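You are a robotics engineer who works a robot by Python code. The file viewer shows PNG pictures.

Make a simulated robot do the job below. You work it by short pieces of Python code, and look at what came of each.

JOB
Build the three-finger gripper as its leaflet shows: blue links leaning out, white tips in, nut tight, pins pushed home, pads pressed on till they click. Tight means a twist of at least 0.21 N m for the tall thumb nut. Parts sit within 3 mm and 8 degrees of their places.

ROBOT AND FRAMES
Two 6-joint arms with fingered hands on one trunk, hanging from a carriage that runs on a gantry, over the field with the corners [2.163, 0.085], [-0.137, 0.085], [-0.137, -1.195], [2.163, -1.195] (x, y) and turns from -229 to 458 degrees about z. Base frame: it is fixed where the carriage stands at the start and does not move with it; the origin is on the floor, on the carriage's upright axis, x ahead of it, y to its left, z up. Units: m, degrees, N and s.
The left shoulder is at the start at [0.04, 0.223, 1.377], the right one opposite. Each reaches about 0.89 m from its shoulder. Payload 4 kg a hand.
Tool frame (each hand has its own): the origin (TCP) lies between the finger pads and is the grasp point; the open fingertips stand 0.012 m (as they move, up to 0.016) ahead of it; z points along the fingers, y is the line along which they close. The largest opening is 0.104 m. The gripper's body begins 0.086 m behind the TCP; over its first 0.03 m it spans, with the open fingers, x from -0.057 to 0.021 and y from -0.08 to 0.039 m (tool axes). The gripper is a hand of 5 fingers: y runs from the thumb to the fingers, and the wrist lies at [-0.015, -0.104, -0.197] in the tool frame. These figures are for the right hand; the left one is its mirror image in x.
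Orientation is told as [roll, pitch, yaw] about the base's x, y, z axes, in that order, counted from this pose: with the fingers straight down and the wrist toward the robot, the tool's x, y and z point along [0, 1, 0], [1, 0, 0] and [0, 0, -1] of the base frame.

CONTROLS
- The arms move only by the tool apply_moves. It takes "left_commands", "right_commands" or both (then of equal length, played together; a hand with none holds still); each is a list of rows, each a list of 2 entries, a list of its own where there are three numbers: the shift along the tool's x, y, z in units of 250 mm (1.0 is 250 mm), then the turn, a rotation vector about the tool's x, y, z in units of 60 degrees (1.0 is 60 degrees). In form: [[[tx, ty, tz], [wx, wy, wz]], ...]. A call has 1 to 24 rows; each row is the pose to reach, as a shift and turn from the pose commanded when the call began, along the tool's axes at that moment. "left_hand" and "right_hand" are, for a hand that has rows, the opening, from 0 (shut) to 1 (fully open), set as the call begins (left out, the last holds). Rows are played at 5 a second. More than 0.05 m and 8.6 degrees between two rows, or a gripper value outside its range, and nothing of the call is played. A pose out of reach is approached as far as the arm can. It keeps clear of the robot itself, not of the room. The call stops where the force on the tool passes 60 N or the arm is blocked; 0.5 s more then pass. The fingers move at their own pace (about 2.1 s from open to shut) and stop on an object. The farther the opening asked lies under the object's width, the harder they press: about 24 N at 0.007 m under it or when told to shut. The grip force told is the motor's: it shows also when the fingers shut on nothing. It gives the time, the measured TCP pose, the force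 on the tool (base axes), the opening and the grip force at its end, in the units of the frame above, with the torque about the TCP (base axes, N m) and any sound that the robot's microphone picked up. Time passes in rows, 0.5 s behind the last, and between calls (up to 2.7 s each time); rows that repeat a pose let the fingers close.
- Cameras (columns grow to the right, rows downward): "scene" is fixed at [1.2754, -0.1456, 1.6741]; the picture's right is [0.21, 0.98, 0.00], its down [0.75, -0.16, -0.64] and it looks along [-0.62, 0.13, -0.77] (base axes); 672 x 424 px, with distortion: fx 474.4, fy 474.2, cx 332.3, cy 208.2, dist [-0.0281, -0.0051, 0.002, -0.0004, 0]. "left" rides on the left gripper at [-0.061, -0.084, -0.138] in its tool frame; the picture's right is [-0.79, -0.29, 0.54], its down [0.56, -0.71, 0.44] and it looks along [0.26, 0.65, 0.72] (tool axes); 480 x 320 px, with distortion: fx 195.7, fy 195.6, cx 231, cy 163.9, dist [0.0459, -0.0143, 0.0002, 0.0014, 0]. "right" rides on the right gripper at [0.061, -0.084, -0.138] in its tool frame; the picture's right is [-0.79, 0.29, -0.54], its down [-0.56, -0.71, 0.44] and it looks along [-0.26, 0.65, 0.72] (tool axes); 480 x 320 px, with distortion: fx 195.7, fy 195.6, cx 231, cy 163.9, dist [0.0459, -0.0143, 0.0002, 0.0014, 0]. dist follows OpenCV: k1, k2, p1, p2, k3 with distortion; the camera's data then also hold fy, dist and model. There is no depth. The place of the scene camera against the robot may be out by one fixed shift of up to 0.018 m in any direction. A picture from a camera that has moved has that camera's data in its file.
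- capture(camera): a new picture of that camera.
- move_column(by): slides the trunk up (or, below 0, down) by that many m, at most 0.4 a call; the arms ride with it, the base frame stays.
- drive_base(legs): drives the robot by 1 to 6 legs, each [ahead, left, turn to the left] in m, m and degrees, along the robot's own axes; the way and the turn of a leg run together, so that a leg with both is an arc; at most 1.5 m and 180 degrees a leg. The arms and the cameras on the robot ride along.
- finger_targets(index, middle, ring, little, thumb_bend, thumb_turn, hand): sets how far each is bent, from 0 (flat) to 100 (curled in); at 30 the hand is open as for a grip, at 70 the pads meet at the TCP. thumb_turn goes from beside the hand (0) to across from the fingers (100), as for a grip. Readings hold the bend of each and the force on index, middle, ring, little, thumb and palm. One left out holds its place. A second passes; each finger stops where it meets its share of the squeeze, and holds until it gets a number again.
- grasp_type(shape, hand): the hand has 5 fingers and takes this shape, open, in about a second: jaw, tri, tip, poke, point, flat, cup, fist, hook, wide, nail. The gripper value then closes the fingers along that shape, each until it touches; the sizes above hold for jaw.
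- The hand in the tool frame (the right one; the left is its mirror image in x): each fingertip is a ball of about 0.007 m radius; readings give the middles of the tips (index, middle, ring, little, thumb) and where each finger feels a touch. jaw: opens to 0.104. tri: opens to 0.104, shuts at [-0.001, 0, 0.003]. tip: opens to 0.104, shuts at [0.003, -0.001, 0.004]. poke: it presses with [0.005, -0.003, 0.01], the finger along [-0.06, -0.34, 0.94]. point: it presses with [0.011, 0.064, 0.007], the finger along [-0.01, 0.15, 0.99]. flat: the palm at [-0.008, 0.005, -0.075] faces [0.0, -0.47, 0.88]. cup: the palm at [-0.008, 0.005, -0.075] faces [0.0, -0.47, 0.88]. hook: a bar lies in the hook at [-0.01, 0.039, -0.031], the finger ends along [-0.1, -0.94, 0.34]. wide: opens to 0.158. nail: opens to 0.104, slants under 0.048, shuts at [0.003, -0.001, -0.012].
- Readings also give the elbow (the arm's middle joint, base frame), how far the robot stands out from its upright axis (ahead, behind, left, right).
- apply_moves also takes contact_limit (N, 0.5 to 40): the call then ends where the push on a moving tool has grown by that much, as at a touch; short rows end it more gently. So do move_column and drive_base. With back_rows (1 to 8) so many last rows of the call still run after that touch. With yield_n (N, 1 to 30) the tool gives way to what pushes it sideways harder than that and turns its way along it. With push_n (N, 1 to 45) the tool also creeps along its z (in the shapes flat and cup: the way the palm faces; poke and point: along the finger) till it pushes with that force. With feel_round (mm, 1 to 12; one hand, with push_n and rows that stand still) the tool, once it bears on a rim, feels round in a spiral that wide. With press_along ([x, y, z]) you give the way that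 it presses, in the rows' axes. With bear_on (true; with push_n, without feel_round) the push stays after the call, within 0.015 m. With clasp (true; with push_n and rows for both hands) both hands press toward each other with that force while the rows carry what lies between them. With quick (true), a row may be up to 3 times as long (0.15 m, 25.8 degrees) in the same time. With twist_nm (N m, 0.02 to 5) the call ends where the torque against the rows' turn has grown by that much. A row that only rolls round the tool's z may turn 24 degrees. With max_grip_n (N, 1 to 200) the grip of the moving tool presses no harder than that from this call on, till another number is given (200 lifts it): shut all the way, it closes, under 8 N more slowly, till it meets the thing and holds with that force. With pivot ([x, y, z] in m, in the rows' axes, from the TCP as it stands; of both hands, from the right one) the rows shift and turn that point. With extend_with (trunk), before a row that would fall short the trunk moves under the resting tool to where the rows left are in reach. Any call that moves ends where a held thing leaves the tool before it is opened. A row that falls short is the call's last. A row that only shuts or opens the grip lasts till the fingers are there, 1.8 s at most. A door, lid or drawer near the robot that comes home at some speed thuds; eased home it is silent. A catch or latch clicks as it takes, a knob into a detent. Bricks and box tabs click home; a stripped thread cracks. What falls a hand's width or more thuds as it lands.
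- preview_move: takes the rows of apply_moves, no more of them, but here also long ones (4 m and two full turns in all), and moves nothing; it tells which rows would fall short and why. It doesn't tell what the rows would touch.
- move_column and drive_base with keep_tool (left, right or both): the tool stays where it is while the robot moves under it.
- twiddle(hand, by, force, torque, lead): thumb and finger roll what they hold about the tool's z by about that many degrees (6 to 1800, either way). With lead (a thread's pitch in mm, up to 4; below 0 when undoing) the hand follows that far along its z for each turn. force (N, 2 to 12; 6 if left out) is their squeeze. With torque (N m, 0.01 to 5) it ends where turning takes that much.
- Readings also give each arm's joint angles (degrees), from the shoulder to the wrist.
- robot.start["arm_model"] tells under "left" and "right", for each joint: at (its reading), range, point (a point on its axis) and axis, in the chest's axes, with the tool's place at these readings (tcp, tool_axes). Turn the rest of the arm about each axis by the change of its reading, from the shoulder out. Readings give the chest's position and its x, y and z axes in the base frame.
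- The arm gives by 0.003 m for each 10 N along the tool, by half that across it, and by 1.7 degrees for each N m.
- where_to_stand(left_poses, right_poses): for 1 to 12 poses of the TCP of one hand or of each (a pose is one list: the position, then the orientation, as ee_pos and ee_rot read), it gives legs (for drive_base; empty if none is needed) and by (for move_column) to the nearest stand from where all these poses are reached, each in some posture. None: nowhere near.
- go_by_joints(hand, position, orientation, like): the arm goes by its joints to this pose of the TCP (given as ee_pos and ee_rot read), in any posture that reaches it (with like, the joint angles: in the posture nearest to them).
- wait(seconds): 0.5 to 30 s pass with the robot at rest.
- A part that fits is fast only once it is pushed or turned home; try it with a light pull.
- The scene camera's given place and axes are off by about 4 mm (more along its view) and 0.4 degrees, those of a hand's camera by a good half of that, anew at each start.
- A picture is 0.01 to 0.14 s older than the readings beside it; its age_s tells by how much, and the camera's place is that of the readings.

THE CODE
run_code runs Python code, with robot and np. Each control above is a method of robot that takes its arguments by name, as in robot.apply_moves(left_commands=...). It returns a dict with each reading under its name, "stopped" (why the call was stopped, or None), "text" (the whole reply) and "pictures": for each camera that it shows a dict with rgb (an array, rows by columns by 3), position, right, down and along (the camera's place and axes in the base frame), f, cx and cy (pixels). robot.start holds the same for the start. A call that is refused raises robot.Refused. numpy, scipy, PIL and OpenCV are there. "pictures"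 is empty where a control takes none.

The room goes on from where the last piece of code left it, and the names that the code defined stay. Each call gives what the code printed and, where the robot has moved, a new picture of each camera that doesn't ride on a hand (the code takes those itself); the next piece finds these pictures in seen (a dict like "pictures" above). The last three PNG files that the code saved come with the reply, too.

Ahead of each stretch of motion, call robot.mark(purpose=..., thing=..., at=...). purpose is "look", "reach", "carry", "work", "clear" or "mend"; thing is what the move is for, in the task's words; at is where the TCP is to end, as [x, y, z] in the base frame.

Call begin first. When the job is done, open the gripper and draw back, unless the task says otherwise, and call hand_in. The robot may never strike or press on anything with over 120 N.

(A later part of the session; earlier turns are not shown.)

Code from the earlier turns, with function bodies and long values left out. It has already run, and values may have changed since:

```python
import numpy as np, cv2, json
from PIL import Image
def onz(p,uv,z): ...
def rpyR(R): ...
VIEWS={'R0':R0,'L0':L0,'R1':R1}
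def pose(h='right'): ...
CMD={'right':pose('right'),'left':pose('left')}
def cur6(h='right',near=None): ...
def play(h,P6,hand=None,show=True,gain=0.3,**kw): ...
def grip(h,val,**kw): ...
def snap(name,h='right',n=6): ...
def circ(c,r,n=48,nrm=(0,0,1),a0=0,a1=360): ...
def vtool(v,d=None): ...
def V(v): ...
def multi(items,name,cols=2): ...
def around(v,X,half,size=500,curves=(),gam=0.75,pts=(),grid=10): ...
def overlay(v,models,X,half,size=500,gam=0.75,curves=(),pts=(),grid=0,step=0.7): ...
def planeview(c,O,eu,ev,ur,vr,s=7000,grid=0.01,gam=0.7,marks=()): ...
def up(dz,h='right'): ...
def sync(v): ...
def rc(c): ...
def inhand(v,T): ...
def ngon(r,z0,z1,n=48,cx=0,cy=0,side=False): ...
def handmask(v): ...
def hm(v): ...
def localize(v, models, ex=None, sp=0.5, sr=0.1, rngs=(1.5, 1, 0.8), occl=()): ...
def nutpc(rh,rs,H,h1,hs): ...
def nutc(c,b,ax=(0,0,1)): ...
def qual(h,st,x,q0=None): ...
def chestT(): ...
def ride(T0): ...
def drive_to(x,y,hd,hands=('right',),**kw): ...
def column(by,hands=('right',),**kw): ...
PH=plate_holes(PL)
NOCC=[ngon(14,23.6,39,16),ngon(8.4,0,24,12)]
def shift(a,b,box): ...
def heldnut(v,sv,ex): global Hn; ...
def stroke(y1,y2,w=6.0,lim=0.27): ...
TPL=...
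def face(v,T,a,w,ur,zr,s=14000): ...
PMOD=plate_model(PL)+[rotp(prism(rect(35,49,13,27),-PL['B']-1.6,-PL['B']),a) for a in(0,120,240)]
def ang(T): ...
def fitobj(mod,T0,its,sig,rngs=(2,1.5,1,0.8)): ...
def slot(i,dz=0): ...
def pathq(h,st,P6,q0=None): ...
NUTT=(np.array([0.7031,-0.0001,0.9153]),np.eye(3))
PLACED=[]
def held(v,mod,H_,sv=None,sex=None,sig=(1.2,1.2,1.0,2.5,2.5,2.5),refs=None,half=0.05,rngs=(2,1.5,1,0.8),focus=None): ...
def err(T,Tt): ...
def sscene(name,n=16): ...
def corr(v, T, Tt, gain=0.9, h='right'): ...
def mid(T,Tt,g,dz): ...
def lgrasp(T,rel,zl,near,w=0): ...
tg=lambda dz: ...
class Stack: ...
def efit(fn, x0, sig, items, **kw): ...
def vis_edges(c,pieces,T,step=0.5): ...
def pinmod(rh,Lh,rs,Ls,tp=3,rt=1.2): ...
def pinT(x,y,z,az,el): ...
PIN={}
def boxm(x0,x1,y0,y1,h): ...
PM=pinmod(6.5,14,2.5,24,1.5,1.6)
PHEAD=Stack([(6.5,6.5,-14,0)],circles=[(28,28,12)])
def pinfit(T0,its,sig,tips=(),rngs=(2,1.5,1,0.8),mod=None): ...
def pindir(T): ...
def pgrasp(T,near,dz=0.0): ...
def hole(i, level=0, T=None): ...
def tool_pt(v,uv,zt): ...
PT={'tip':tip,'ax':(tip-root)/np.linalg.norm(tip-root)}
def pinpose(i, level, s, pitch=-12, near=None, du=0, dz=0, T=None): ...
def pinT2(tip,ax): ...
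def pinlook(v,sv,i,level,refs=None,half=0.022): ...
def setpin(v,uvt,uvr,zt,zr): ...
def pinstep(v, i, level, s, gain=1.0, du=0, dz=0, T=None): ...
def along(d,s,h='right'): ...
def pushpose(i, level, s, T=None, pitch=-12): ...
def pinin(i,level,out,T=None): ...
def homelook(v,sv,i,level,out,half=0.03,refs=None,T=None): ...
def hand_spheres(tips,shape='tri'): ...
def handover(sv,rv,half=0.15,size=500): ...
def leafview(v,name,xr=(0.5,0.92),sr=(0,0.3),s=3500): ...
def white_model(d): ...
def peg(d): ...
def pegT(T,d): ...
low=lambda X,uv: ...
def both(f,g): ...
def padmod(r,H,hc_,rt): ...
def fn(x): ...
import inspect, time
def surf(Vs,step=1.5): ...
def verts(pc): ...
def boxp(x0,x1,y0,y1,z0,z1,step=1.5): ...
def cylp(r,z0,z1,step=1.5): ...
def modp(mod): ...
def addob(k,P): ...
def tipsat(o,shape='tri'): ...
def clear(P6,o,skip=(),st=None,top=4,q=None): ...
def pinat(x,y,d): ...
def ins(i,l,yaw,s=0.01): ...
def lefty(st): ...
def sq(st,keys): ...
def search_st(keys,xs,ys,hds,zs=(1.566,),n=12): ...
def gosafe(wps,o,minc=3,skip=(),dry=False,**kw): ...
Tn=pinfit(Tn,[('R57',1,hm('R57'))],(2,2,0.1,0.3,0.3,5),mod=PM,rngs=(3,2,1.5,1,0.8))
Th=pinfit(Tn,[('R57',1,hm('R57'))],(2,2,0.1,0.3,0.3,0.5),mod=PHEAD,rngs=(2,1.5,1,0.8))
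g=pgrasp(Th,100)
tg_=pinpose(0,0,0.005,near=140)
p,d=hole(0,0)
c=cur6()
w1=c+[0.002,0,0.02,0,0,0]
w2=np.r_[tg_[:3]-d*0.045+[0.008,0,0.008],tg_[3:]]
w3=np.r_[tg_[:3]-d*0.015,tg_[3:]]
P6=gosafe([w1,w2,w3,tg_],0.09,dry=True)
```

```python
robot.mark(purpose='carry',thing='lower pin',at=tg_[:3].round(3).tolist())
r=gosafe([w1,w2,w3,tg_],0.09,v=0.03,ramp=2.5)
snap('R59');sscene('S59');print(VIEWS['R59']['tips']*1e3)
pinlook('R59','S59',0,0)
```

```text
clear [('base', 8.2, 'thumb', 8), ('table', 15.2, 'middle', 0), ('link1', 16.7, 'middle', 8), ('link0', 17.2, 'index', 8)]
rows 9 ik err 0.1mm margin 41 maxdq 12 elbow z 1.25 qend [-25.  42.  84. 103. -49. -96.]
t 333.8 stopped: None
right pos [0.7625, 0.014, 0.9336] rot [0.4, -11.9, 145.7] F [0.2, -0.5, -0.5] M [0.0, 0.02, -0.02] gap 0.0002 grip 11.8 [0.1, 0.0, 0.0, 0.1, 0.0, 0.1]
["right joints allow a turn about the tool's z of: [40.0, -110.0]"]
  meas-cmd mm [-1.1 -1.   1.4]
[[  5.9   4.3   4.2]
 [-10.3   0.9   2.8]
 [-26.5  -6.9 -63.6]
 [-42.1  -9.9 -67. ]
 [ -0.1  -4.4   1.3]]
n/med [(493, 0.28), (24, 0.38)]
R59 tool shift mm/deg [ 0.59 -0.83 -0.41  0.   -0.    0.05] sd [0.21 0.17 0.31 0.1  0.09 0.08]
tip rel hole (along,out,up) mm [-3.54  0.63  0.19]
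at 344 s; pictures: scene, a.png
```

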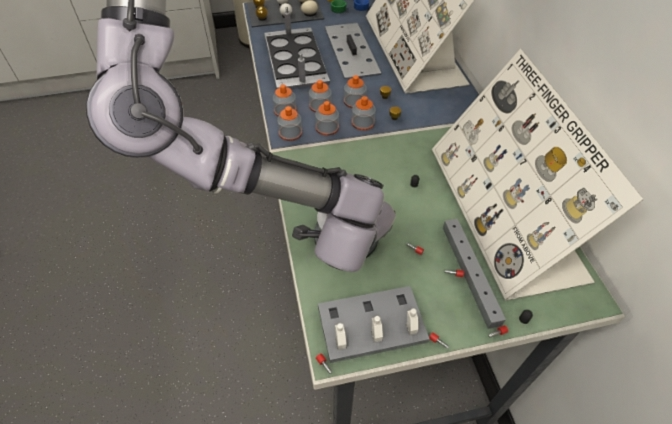

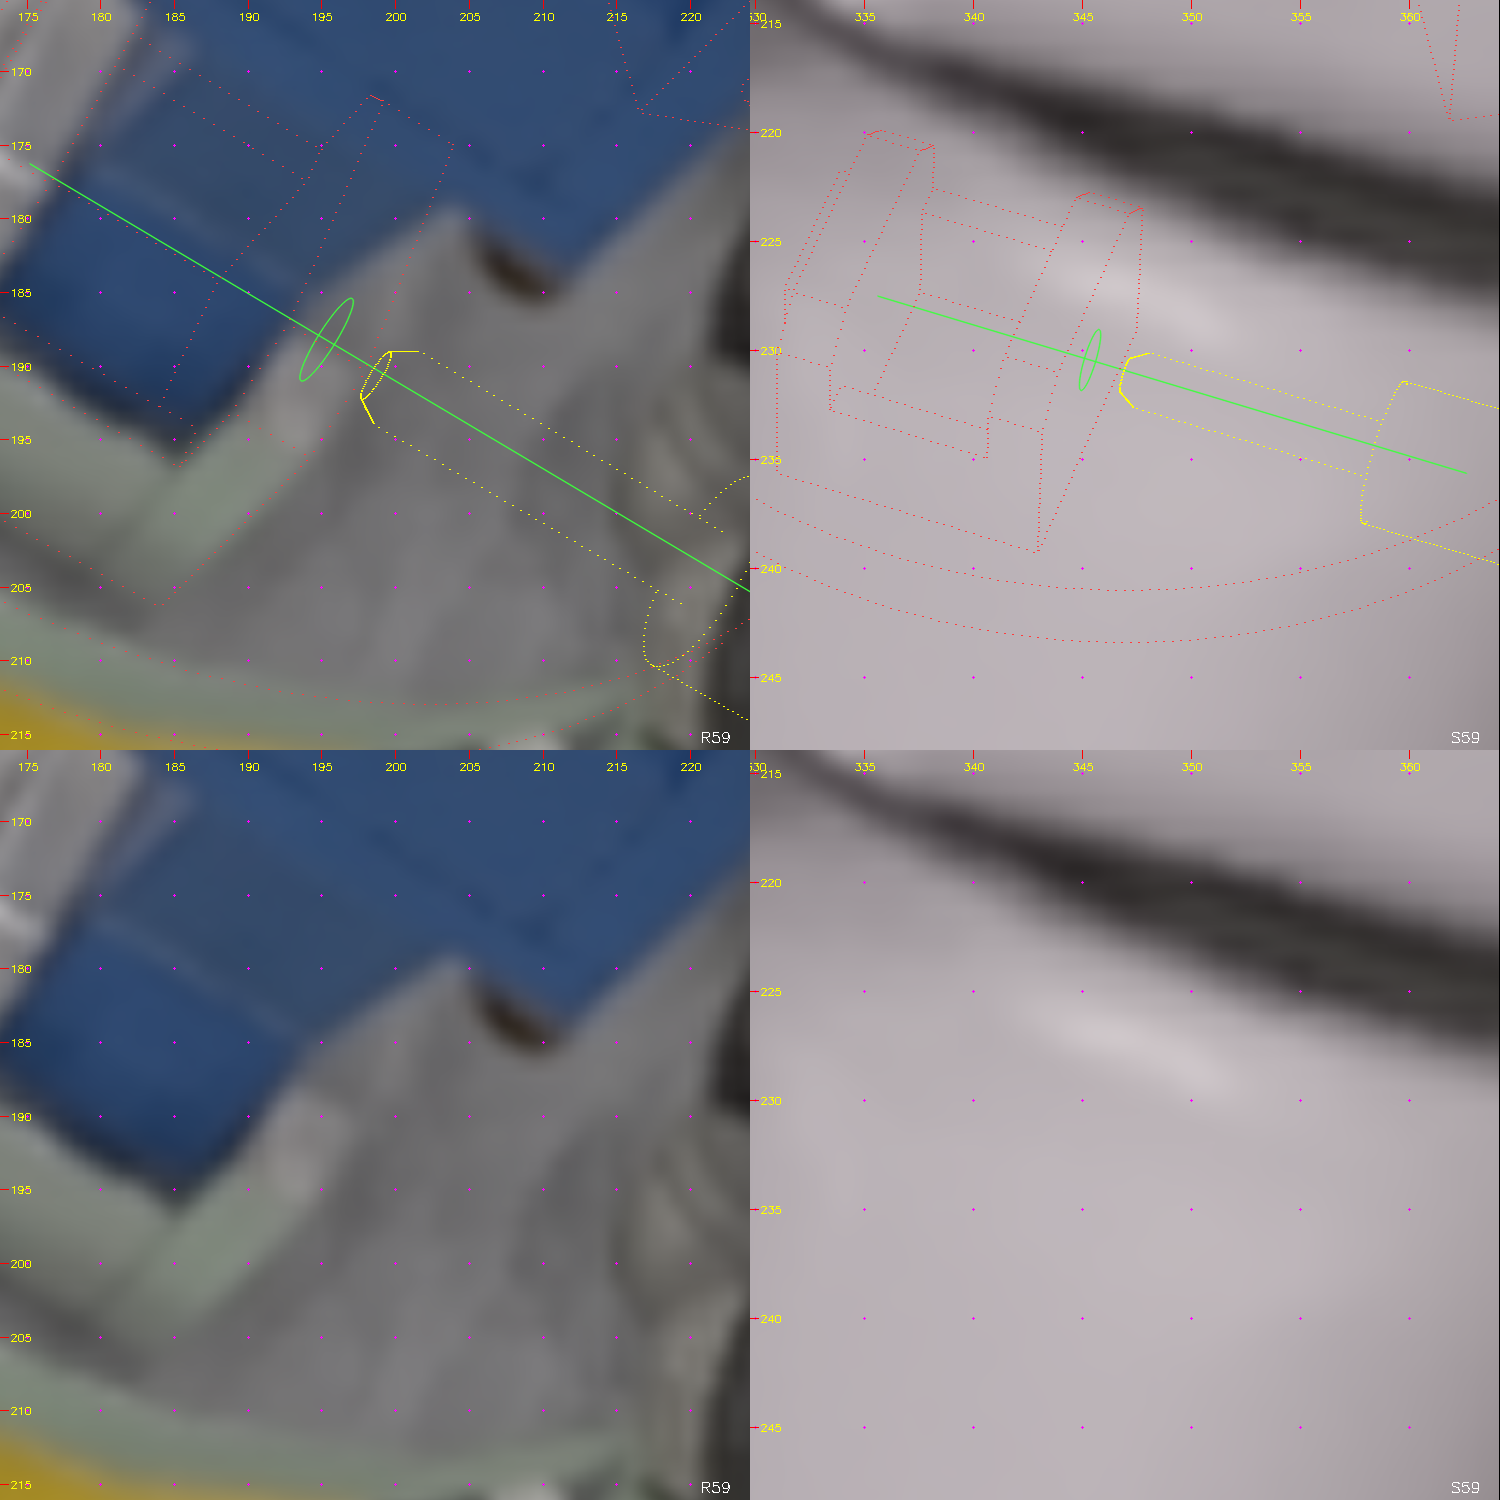

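```python
sscene('S60');snap('R60')
a=onz(V('S60'),(419.5,250),0.8573);print(a)
multi([around('S59',a,0.05,700),around('S60',a,0.05,700),planeview(V('S60'),np.r_[0,0,0.8573],np.array([1.,0,0]),np.array([0,-1.,0]),(0.72,0.82),(-0.17,-0.07),7000)],'a.png',3)
Image.fromarray(cv2.resize(VIEWS['R60']['rgb'].astype(np.uint8),None,fx=2.5,fy=2.5,interpolation=cv2.INTER_CUBIC)).save('b.png')
```

```text
[0.77434516 0.13798398 0.8573    ]
at 355 s; pictures: b.png
```

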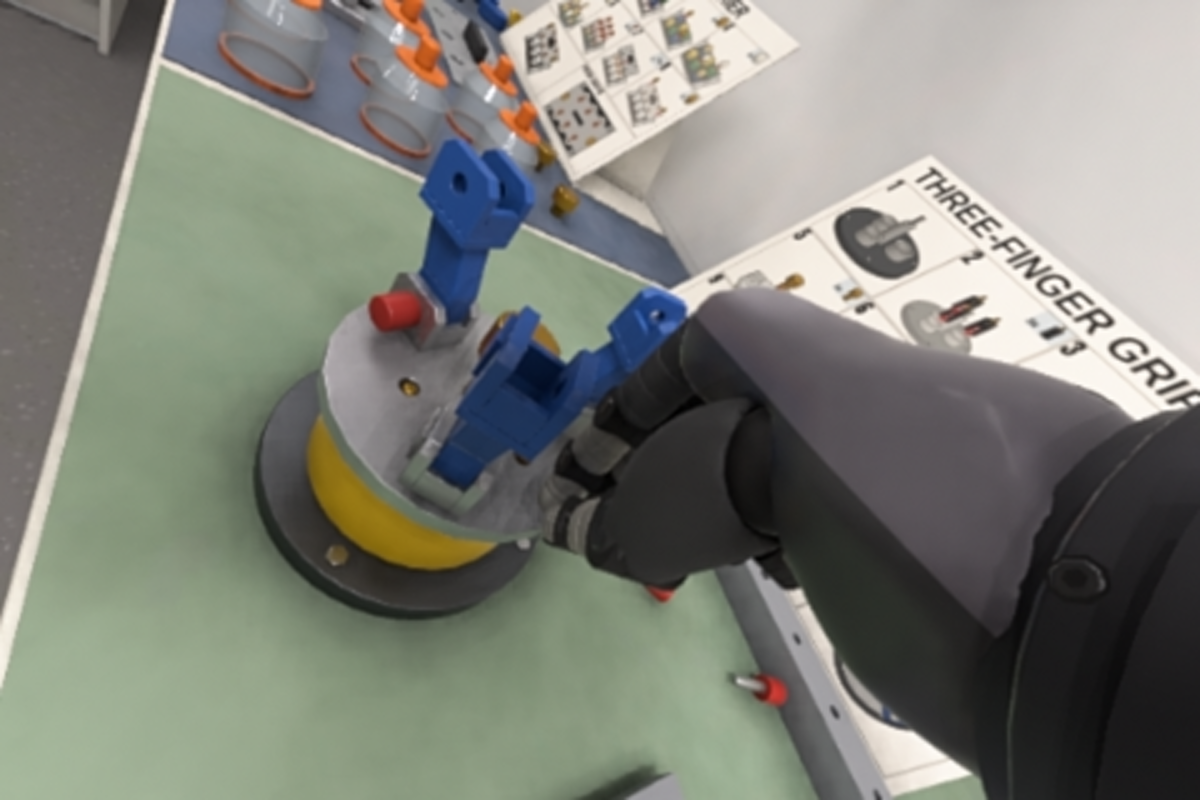

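```python
sscene('S61',n=4)
pv=lambda v:planeview(V(v),np.r_[0,0,0.8573],np.array([1.,0,0]),np.array([0,-1.,0]),(0.72,0.82),(-0.17,-0.07),5000)
multi([pv('S59'),pv('S60'),pv('S61')],'a.png',3)
```

```text
at 358 s; pictures: a.png
```

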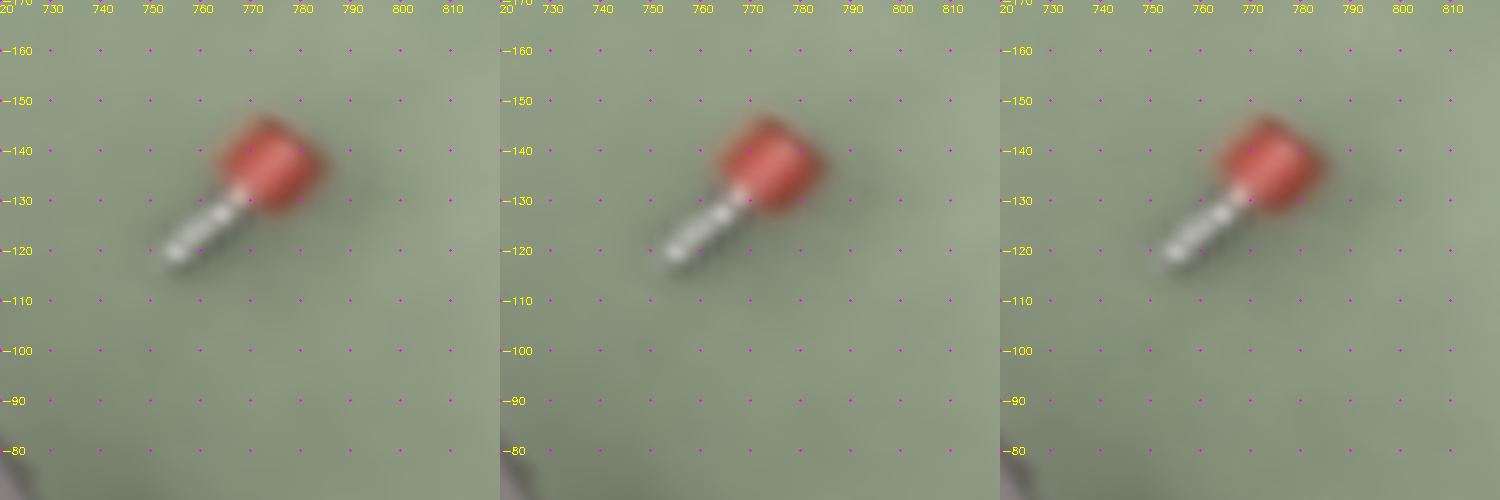

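```python
Tn=pinat(774.3+7*np.cos(np.radians(222)),137.2+7*np.sin(np.radians(222)),222)
g=pgrasp(Tn,130);print(g,clear(g,0.24))
robot.mark(purpose='mend',thing='lower pin left on the table',at=g[:3].round(3).tolist())
sync('R59');c=cur6(near=140)
w1=np.r_[c[:3]-d*0.035+[0.01,0,0.004],c[3:]];w3=g+[0,0,0.022,0,0,0];w2=g+[0.008,-0.02,0.05,0,0,3]
r=gosafe([w1,w2,w3],0.24,hand=0.24)
snap('R62');sscene('S62',n=6)
Tn=pinfit(Tn,[('R62',1,hm('R62'))],(2,2,0.1,0.3,0.3,5),mod=PM,rngs=(3,2,1.5,1,0.8));print(Tn[0],pindir(Tn))
multi([overlay('R62',[(PM,Tn)],Tn[0],0.035,750),overlay('S62',[(PM,Tn)],Tn[0],0.05,750)],'a.png',2)
```

```text
[  0.77318528   0.1361963    0.8618       0.           0.
 132.        ] [('table', np.float64(5.1), 'middle', 0), ('rack', np.float64(27.5), 'middle', 0), ('link0', np.float64(39.5), 'cam', 0), ('tray', np.float64(55.1), 'thumb', 0)]
clear [('base', 11.8, 'index', 0), ('link1', 20.2, 'index', 0), ('table', 27.1, 'middle', 5), ('link0', 28.8, 'index', 0)]
rows 6 ik err 0.1mm margin 43 maxdq 14 elbow z 1.26 qend [ -2.  26.  67.  67. -50. -73.]
t 360.7 stopped: None
right pos [0.7719, 0.1383, 0.8833] rot [0.1, 0.2, 132.1] F [-0.6, 0.8, 0.6] M [0.0, -0.01, -0.01] gap 0.0241 grip 0.1 [0.0, 0.1, 0.0, 0.0, 0.0, 0.0]
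["right joints allow a turn about the tool's z of: [200.0, -50.0]"]
  meas-cmd mm [-1.3  2.1 -0.5]
n/med [(55, 0.33)]
fit [-0.27  0.02 -0.   -0.01  0.01 -1.75] [0.22 0.25 0.1  0.3  0.3  0.87]
[0.76883058 0.13253459 0.85729876] (np.float64(-139.74654895469598), np.float64(0.009989173066360928))
at 361 s; pictures: scene, a.png
```

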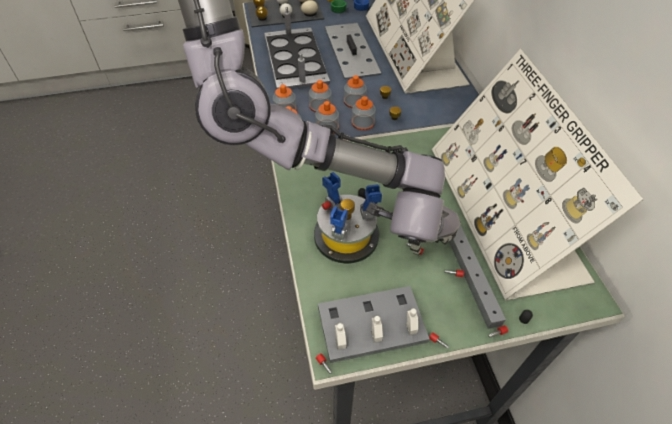

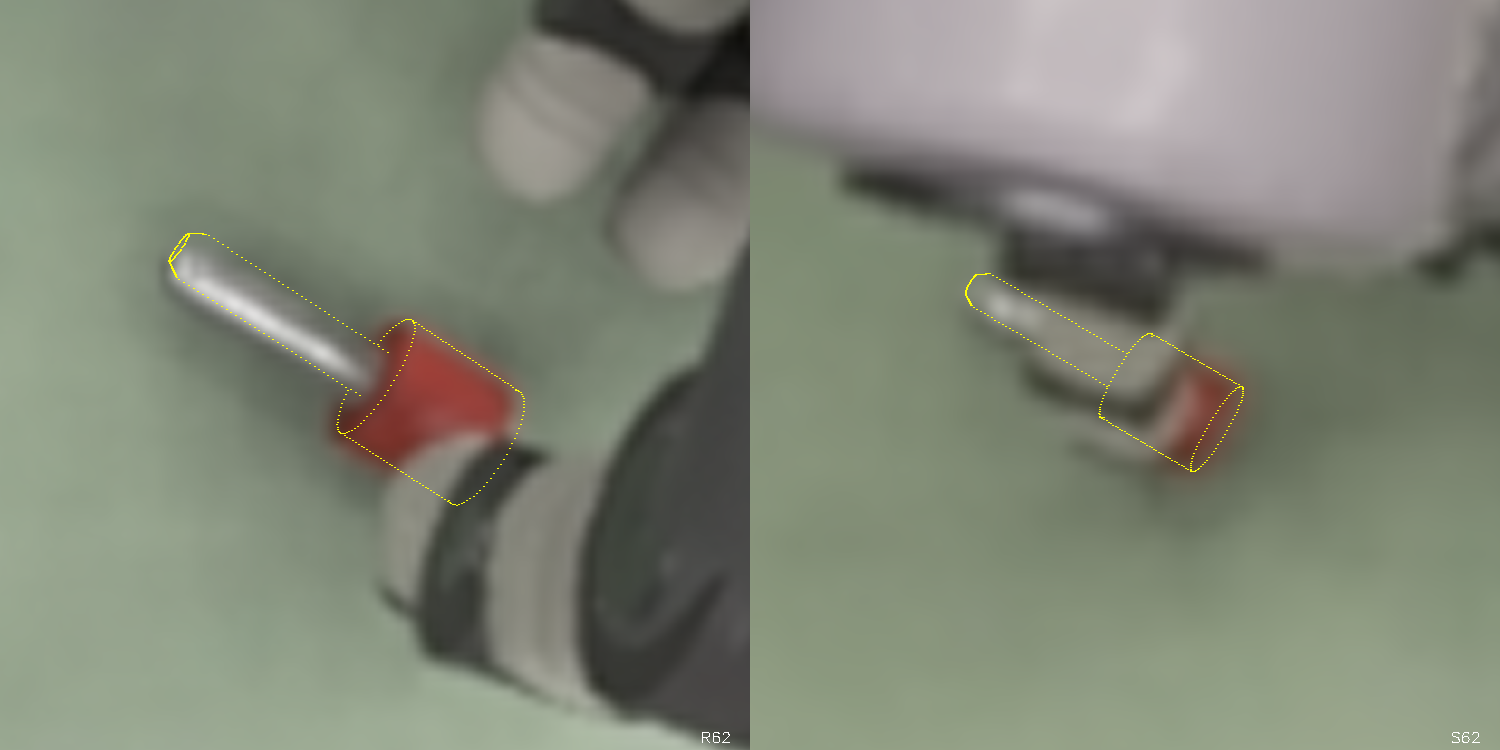

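```python
def pinclose(maxn=12):
    r=grip('right',0,max_grip_n=maxn)
    for k in range(2):
        if r['right_finger_force']>maxn*0.75: break
        r=play('right',[cur6()]*3,gain=0)
    print(np.array(r['right_fingertips'])[[0,1,4]]*1e3);return r
sync('R62');g=pgrasp(Tn,130)
r=gosafe([g+[0,0,0.008,0,0,0],g+[0,0,0.0006,0,0,0]],0.24,v=0.005,w=2,ramp=0,blend=0.004,contact_limit=2)
r=pinclose()
snap('R63')
multi([around('R63',vtool('R63')[0]+vtool('R63')[1]@[0.01,0,0.004],0.025,900,grid=5)],'a.png',1)
```

```text
clear [('table', 5.7, 'middle', 4), ('rack', 27.3, 'middle', 4), ('link0', 37.6, 'cam', 4), ('link1', 54.9, 'cam', 4)]
rows 5 ik err 0.1mm margin 48 maxdq 2 elbow z 1.26 qend [  1.  25.  60.  68. -48. -77.]
t 362.0 stopped: None
right pos [0.7744, 0.1353, 0.8627] rot [0.1, 0.1, 130.7] F [-0.3, 0.3, 0.4] M [0.0, 0.04, -0.02] gap 0.0241 grip 0.0 [0.0, 0.1, 0.0, 0.0, 0.1, 0.0]
["right joints allow a turn about the tool's z of: [180.0, -30.0]"]
  meas-cmd mm [ 1.4 -0.8  0.3]
t 363.5 stopped: None
right pos [0.7745, 0.1357, 0.8629] rot [0.1, 0.2, 130.7] F [1.0, 0.6, 0.5] M [0.01, 0.0, 0.03] gap 0.007 grip 12.3 [6.6, 4.5, 0.0, 0.0, 10.7, 0.1]
["right joints allow a turn about the tool's z of: [180.0, -30.0]"]
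  meas-cmd mm [ 1.1 -0.2  0.4]
[[  5.8  10.6   3.8]
 [-10.1  10.6   2.6]
 [ -1.5 -11.6   3.5]]
at 364 s; pictures: scene, a.png
```

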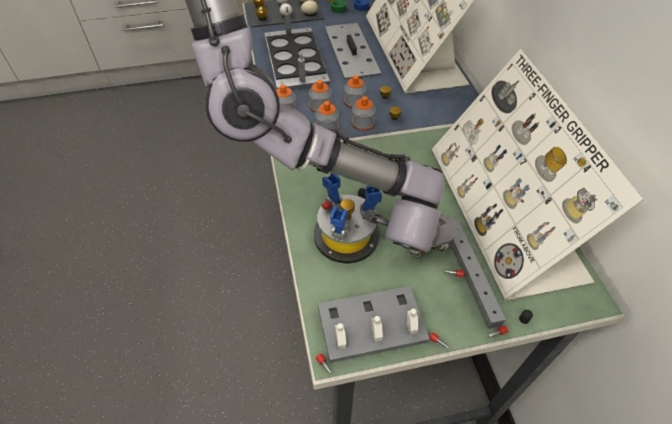

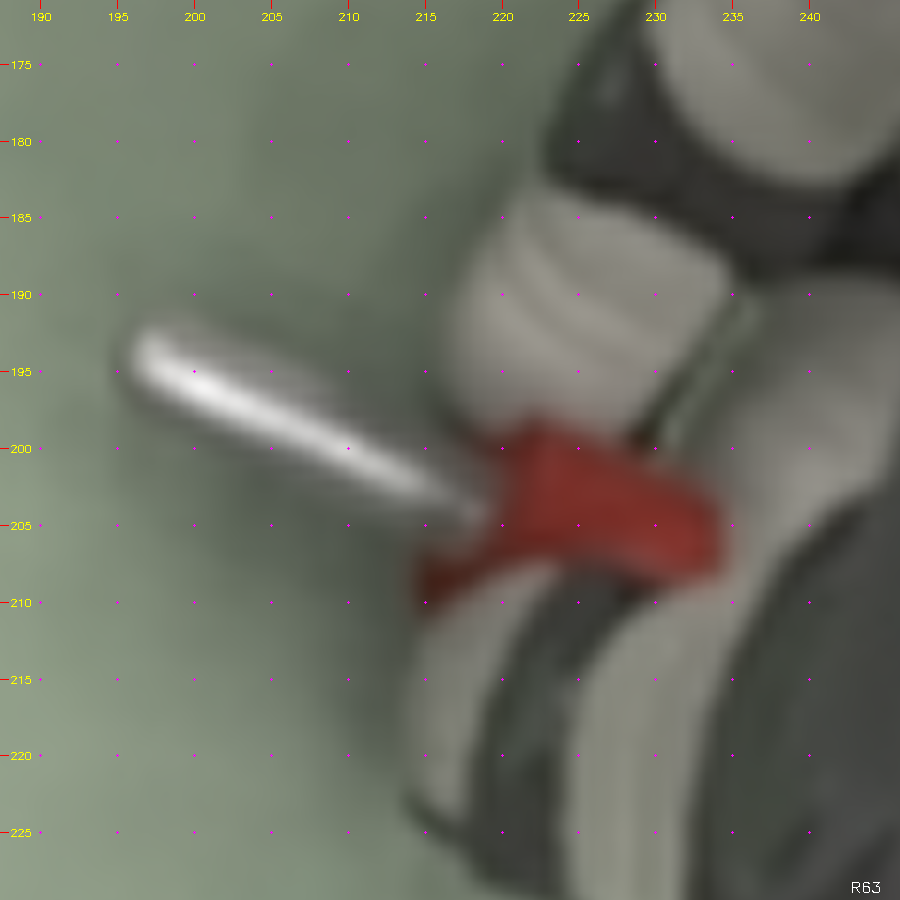

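```python
zt=vtool('R63')[0][2]-0.8573;print(zt)
setpin('R63',(196.5,193.6),(218.6,203.8),zt,zt)
sscene('S63',n=6);t_,R_=vtool('R63');Tp=pinT2(t_+R_@PT['tip'],R_@PT['ax'])
multi([overlay('R63',[(PM,Tp)],Tp[0],0.03,700),overlay('S63',[(PM,Tp)],Tp[0],0.04,700)],'b.png',2)
tg_=pinpose(0,0,0.005,near=140);print(tg_)
sync('R63');p,d=hole(0,0);c=cur6()
w1=c+[0.002,0,0.02,0,0,0];w2=np.r_[tg_[:3]-d*0.045+[0.008,0,0.008],tg_[3:]];w3=np.r_[tg_[:3]-d*0.015,tg_[3:]]
robot.mark(purpose='carry',thing='lower pin',at=tg_[:3].round(3).tolist())
r=gosafe([w1,w2,w3,tg_],0.09,v=0.03,ramp=2.5)
snap('R64');sscene('S64',n=2);print(VIEWS['R64']['tips'][[0,1,4]]*1e3)
def pinlook1(v,i,level,ref=None,refs=None,half=0.022,occ=(),T=None):
    t,R=vtool(v);Tp=pinT2(t+R@PT['tip'],R@PT['ax'])
    refs=refs or [(PMOD,TPL),(PH,TPL)]
    localize(v,refs,occl=[(NOCC,NUTT),([ngon(4,-14,26,8)],Tp)]+[o for o in PLACED if not any(o[1] is r_[1] for r_ in refs)]+list(occ))
    t,R=vtool(v);Tp=pinT2(t+R@PT['tip'],R@PT['ax']);p,d=hole(i,level,T);f=t+R@PT['tip']
    cv_=[(circ(p,0.0028,nrm=d),2),(np.array([p-d*0.035,p+d*0.02]),2)]
    u=np.cross([0,0,1.],d);print('tip rel hole (along,out,up) mm',(np.array([d,u,[0,0,1]])@(f-p)*1e3).round(2),'axis',np.degrees(np.array([u,[0,0,1]])@(R@PT['ax'])).round(1))
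    ims=[overlay(v,[(PM,Tp)]+[r_ for r_ in refs if not callable(r_[0])],f-d*0.008,half,750,curves=cv_,grid=5),around(v,f-d*0.008,half,750,grid=5)]
    if ref: t2,R2=vtool(ref);ims+=[overlay(v,[r_ for r_ in refs if not callable(r_[0])],f,0.08,750),around(ref,t2+R2@(R.T@(f-d*0.008-t)),half,750,grid=5)]
    multi(ims,'a.png',2)
pinlook1('R64',0,0,'R63')
```

```text
0.006074985312283454
tip [28.68 -3.93  6.07] root [ 6.14 -0.91  6.07] len 22.75
[ 7.64059750e-01  1.52904633e-02  9.33266317e-01  1.61311727e+00
 -1.18926588e+01  1.39625238e+02]
clear [('base', 8.7, 'thumb', 7), ('table', 16.2, 'middle', 0), ('link0', 18.5, 'thumb', 7), ('link1', 20.2, 'middle', 7)]
rows 8 ik err 0.1mm margin 39 maxdq 10 elbow z 1.26 qend [-27.  42.  86. 104. -44. -92.]
t 364.6 stopped: stopped in row 4 (right hand): the held thing left the tool; the commanded pose is now the measured one
right pos [0.7766, 0.126, 0.8862] rot [0.2, -0.8, 131.3] F [0.4, 0.6, 0.1] M [0.02, 0.0, 0.02] gap 0.0002 grip 5.5 [0.1, 0.0, 0.0, 0.0, 0.0, 0.1]
["right joints allow a turn about the tool's z of: [210.0, -50.0]", 'stopped in row 4 (right hand): the held thing left the tool; the commanded pose is now the measured one']
[[ 5.5  4.6  5.3]
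 [-9.8  5.   4.2]
 [-0.2 -6.8  3.6]]
n/med [(121, 0.34), (13, 0.32)]
R64 tool shift mm/deg [-0.13  0.13  0.12 -0.01  0.   -0.02] sd [0.3  0.2  0.35 0.1  0.1  0.09]
tip rel hole (along,out,up) mm [-105.53  -52.    -47.28] axis [-7.2  0.2]
at 365 s; pictures: scene, b.png, a.png
```

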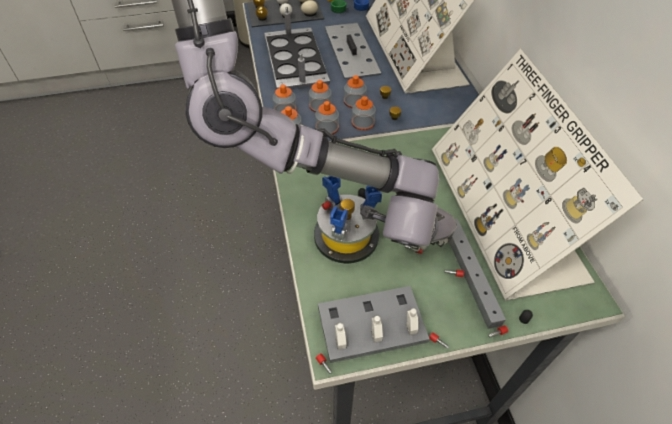

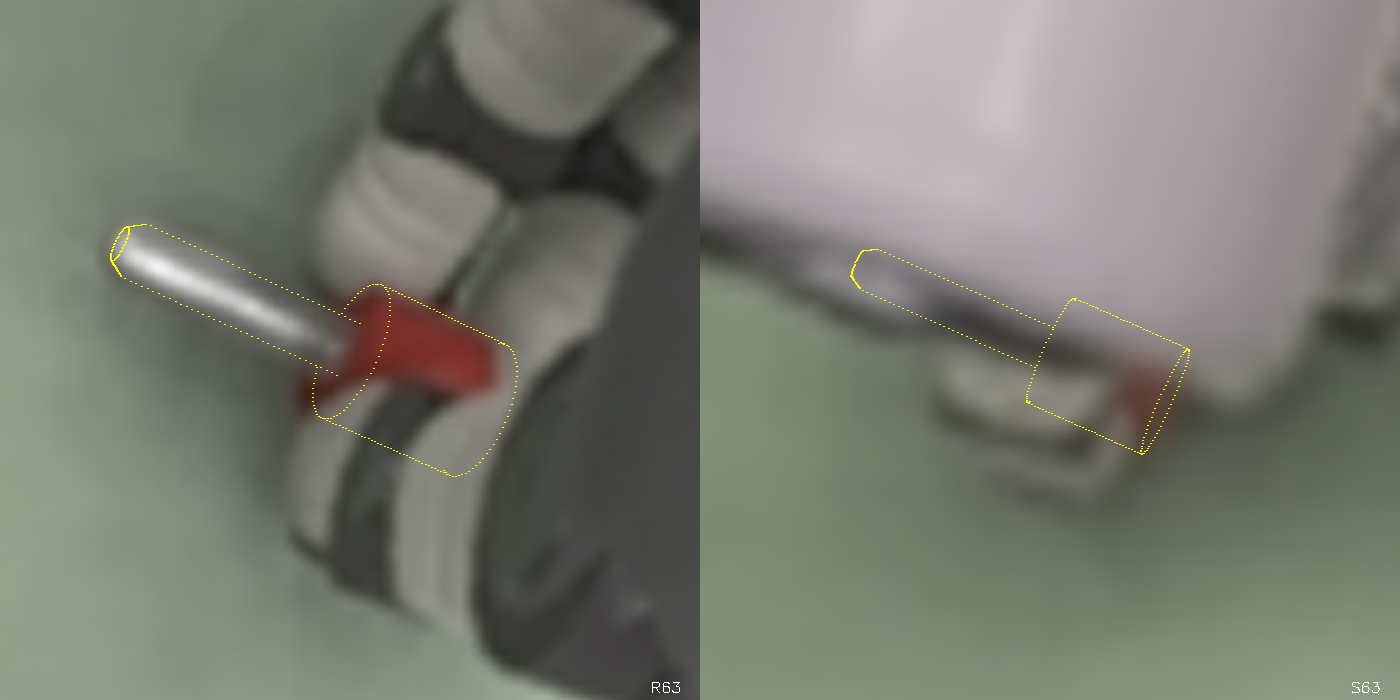

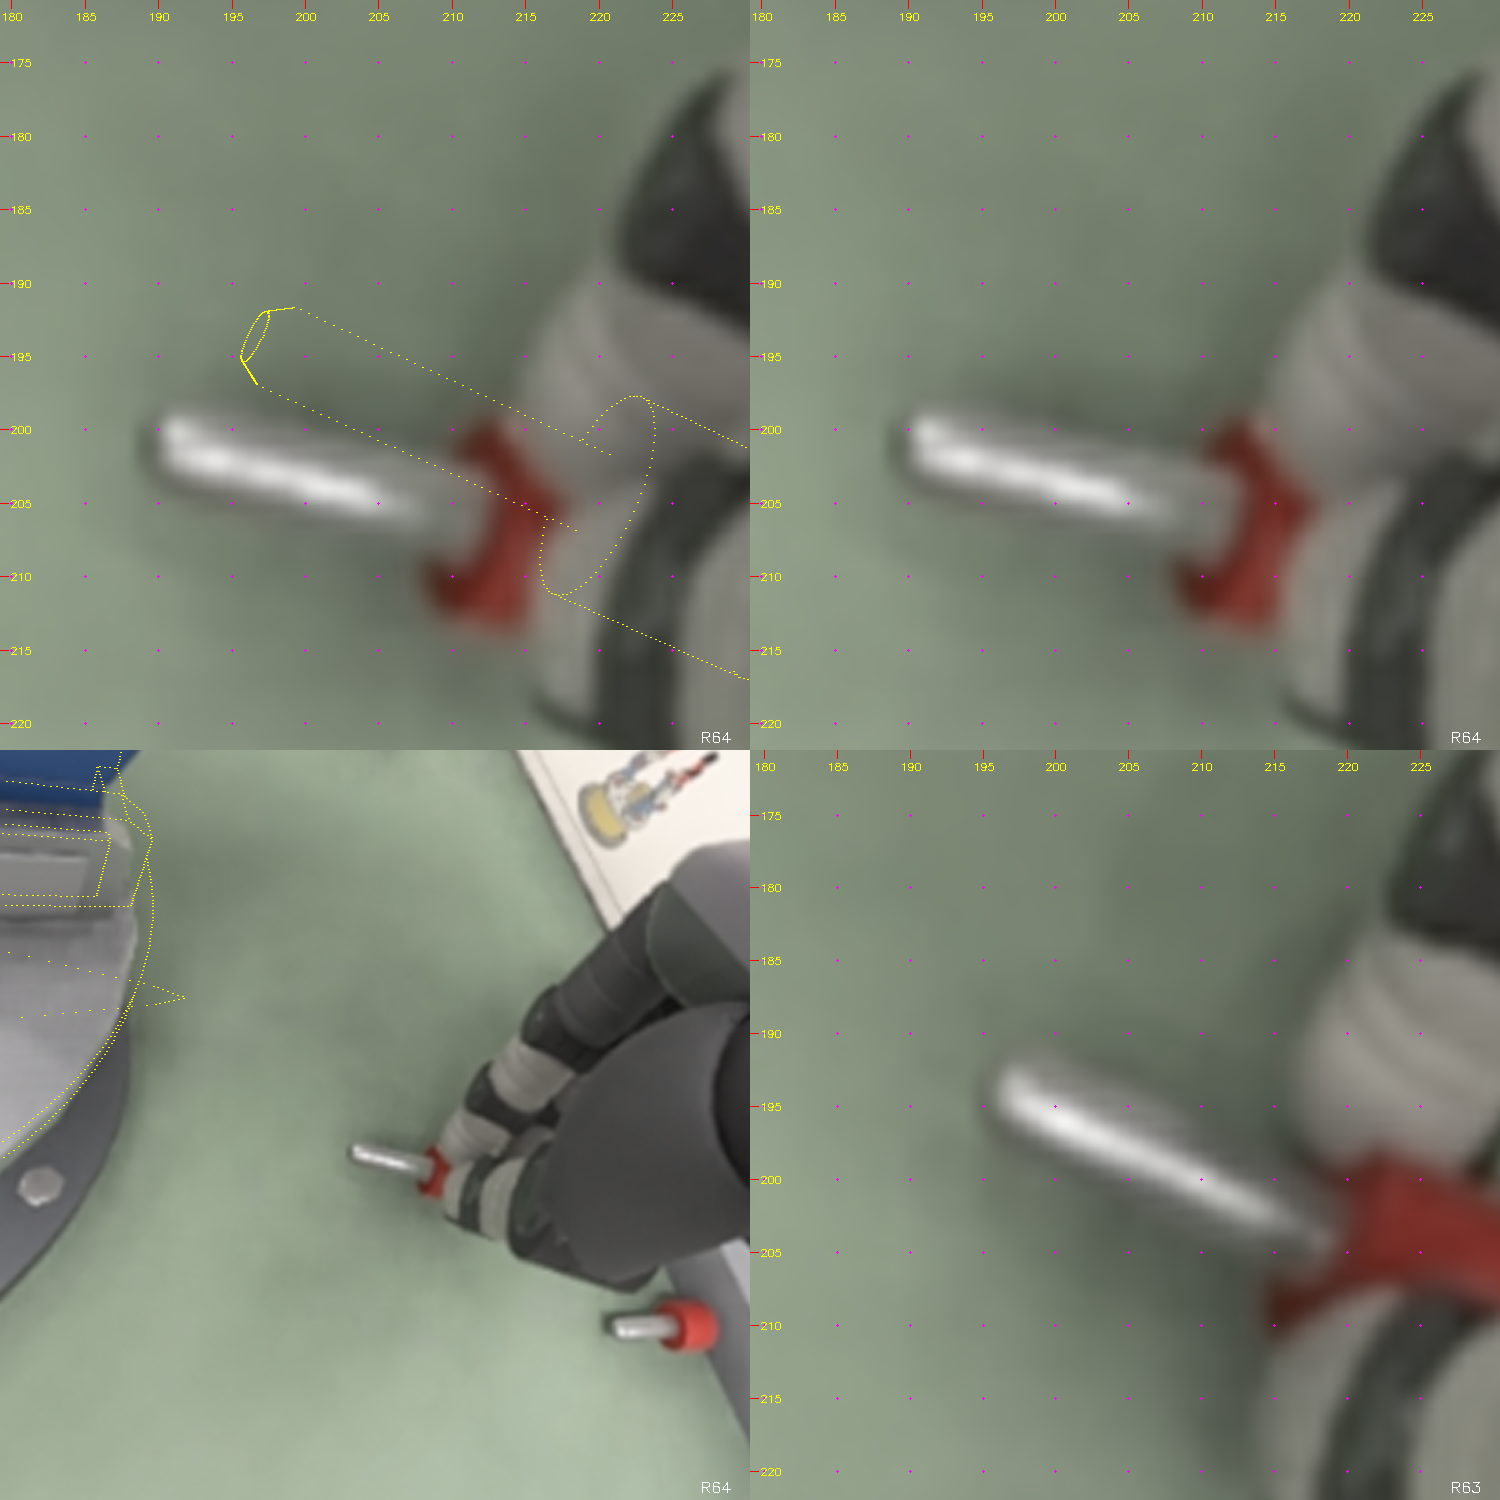

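```python
snap('R65',n=3);sscene('S65',n=3)
tp0=onz(V('R65'),(190.3,200.8),0.8573);rt0=onz(V('R65'),(211.5,206),0.8573);print(tp0,rt0,np.linalg.norm(tp0-rt0))
d0=np.degrees(np.arctan2(*(tp0-rt0)[1::-1]))%360;Tn=pinat(rt0[0]*1e3,rt0[1]*1e3,d0);print(d0)
multi([overlay('R65',[(PM,Tn)],Tn[0],0.035,750,grid=5),overlay('S65',[(PM,Tn)],Tn[0],0.05,750)],'a.png',2)
```

```text
[0.75763307 0.10849063 0.8573    ] [0.7689946  0.12859381 0.8573    ] 0.023091604168251678
240.52657283084244
at 365 s; pictures: a.png
```

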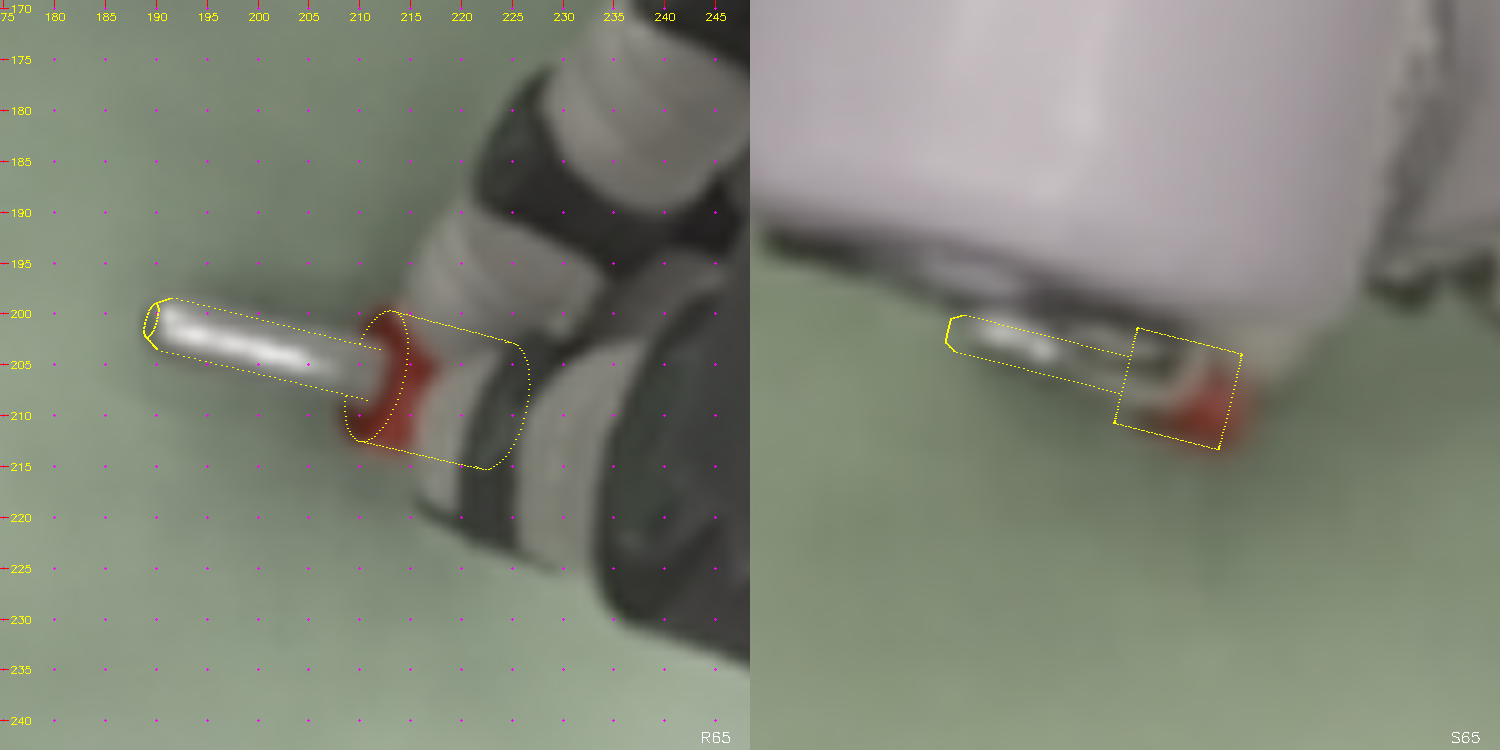

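```python
Tn=pinfit(Tn,[('R65',1,hm('R65'))],(1,1,0.1,0.3,0.3,2),mod=PM,rngs=(1.5,1,0.8));print(Tn[0],pindir(Tn))
POFF=np.array([-0.0028,0,0.0045])
g=pgrasp(Tn,140);sync('R65')
robot.mark(purpose='mend',thing='lower pin that slipped out',at=g[:3].round(3).tolist())
r=gosafe([g+[0,0,0.02,0,0,0],g+[0,0,0.012,0,0,0]],0.24,v=0.008,w=5,ramp=1,blend=0.004,hand=0.24)
snap('R66')
Tn=pinfit(Tn,[('R66',1,hm('R66'))],(2,2,0.1,0.3,0.3,5),mod=PM,rngs=(3,2,1.5,1,0.8));print(Tn[0],pindir(Tn))
print('in tool',inhand('R66',Tn)[0]*1e3,inhand('R66',Tn)[1][:,2])
multi([overlay('R66',[(PM,Tn)],Tn[0],0.03,750,grid=5),around('R66',Tn[0],0.03,750,grid=5)],'a.png',2)
```

```text
n/med [(44, 0.27)]
fit [-0.39 -0.15  0.   -0.01  0.01  0.06] [0.29 0.31 0.1  0.3  0.3  1.36]
[0.7686     0.12844047 0.8573007 ] (np.float64(-119.41732466616688), np.float64(0.011105840318220485))
clear [('table', 17.1, 'middle', 4), ('rack', 42.9, 'middle', 4), ('tray', 52.8, 'thumb', 0), ('link1', 62.1, 'palm', 4)]
rows 5 ik err 0.1mm margin 49 maxdq 26 elbow z 1.26 qend [  7.  26.  55.  70. -62. -95.]
t 366.0 stopped: None
right pos [0.7746, 0.1333, 0.872] rot [0.7, 10.7, 142.2] F [0.2, -0.7, 0.3] M [-0.03, 0.01, 0.02] gap 0.024 grip 0.1 [0.0, 0.0, 0.1, 0.1, 0.1, 0.0]
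["right joints allow a turn about the tool's z of: [170.0, -30.0]"]
  meas-cmd mm [ 3.9  1.2 -1.8]
n/med [(83, 0.45)]
fit [ 0.13  1.84  0.   -0.02  0.01 -3.35] [0.18 0.19 0.1  0.3  0.3  0.83]
[0.76872759 0.13027633 0.85730204] (np.float64(-122.76233665323086), np.float64(0.03002095270712384))
in tool [ 5.34726201  5.13572868 14.60344566] [ 0.9975916  -0.0660832   0.02107172]
at 366 s; pictures: scene, a.png
```

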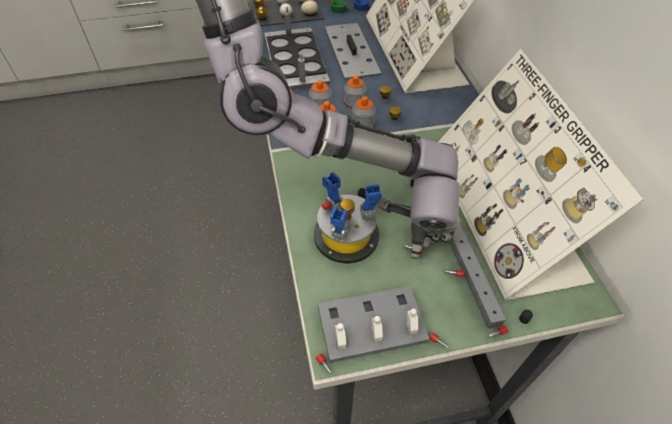

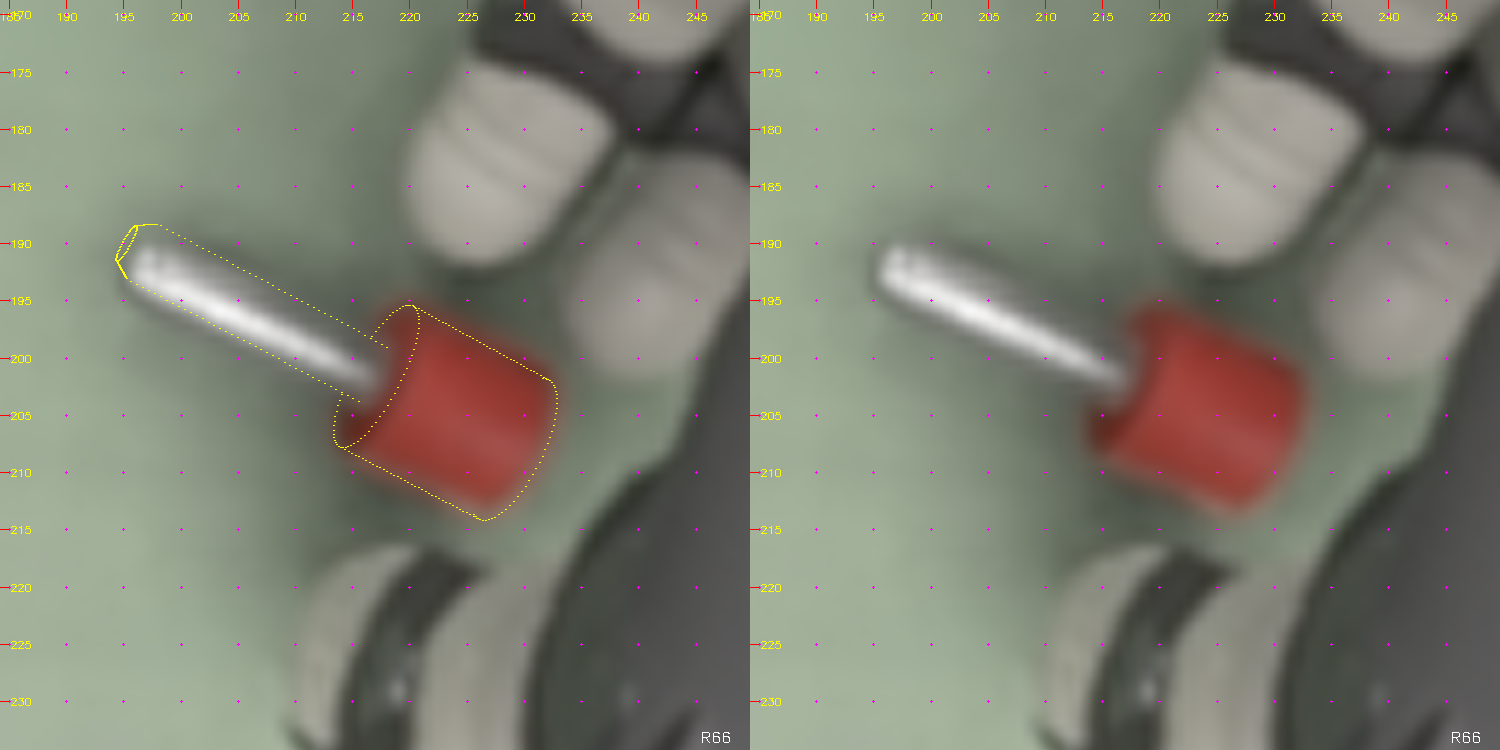

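```python
src=inspect.getsource(play).replace("        if r['stopped']: break","        if r['stopped'] and np.degrees(Rot.from_matrix(tgt[1].T@m[1]).magnitude())>1.0: CMD[h]=(m[0].copy(),m[1].copy())\n        if r['stopped']: break")
exec(src,globals());PLAYSRC=src
CMD['right']=(pose('right')[0].copy(),pose('right')[1].copy())
snap('R66');print(vtool('R66')[0],rpyR(vtool('R66')[1]),rpyR(vtool('R65')[1]))
Tn=pinfit(Tn,[('R66',1,hm('R66'))],(2,2,0.1,0.3,0.3,5),mod=PM,rngs=(3,2,1.5,1,0.8));print(Tn[0],pindir(Tn))
print('in tool',inhand('R66',Tn)[0]*1e3,inhand('R66',Tn)[1][:,2])
Th=pinfit(Tn,[('R66',1,hm('R66'))],(2,2,0.1,0.3,0.3,0.5),mod=PHEAD);print(Th[0],pindir(Th))
print(onz(V('R66'),(195.6,191.3),0.8573),onz(V('R66'),(216.5,201.7),0.8573))
multi([overlay('R66',[(PM,Tn)],Tn[0],0.03,750,grid=5),overlay('R66',[(PM,Th)],Tn[0],0.03,750,grid=5)],'a.png',2)
```

```text
[0.7749018  0.13327192 0.87216543] [  0.62833806  10.81295187 142.13984897] [  0.53015785  -2.44060572 132.55938684]
n/med [(83, 0.34)]
fit [ 0.99 -0.14 -0.   -0.01  0.01 -1.68] [0.18 0.19 0.1  0.3  0.3  0.77]
[0.76972186 0.13013288 0.85730065] (np.float64(-124.44251041105463), np.float64(0.04694638839724706))
in tool [ 5.50141614  4.9133475  14.25623741] [ 0.99804734 -0.05870896  0.02132513]
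n/med [(62, 0.26)]
fit [ 0.03 -0.06 -0.   -0.01  0.01  0.05] [0.21 0.21 0.1  0.3  0.3  0.49]
[0.7697568  0.13007671 0.8572999 ] (np.float64(-124.39245071672269), np.float64(0.05689492075117541))
[0.75762964 0.11056006 0.8573    ] [0.76986937 0.12966337 0.8573    ]
at 366 s; pictures: a.png
```

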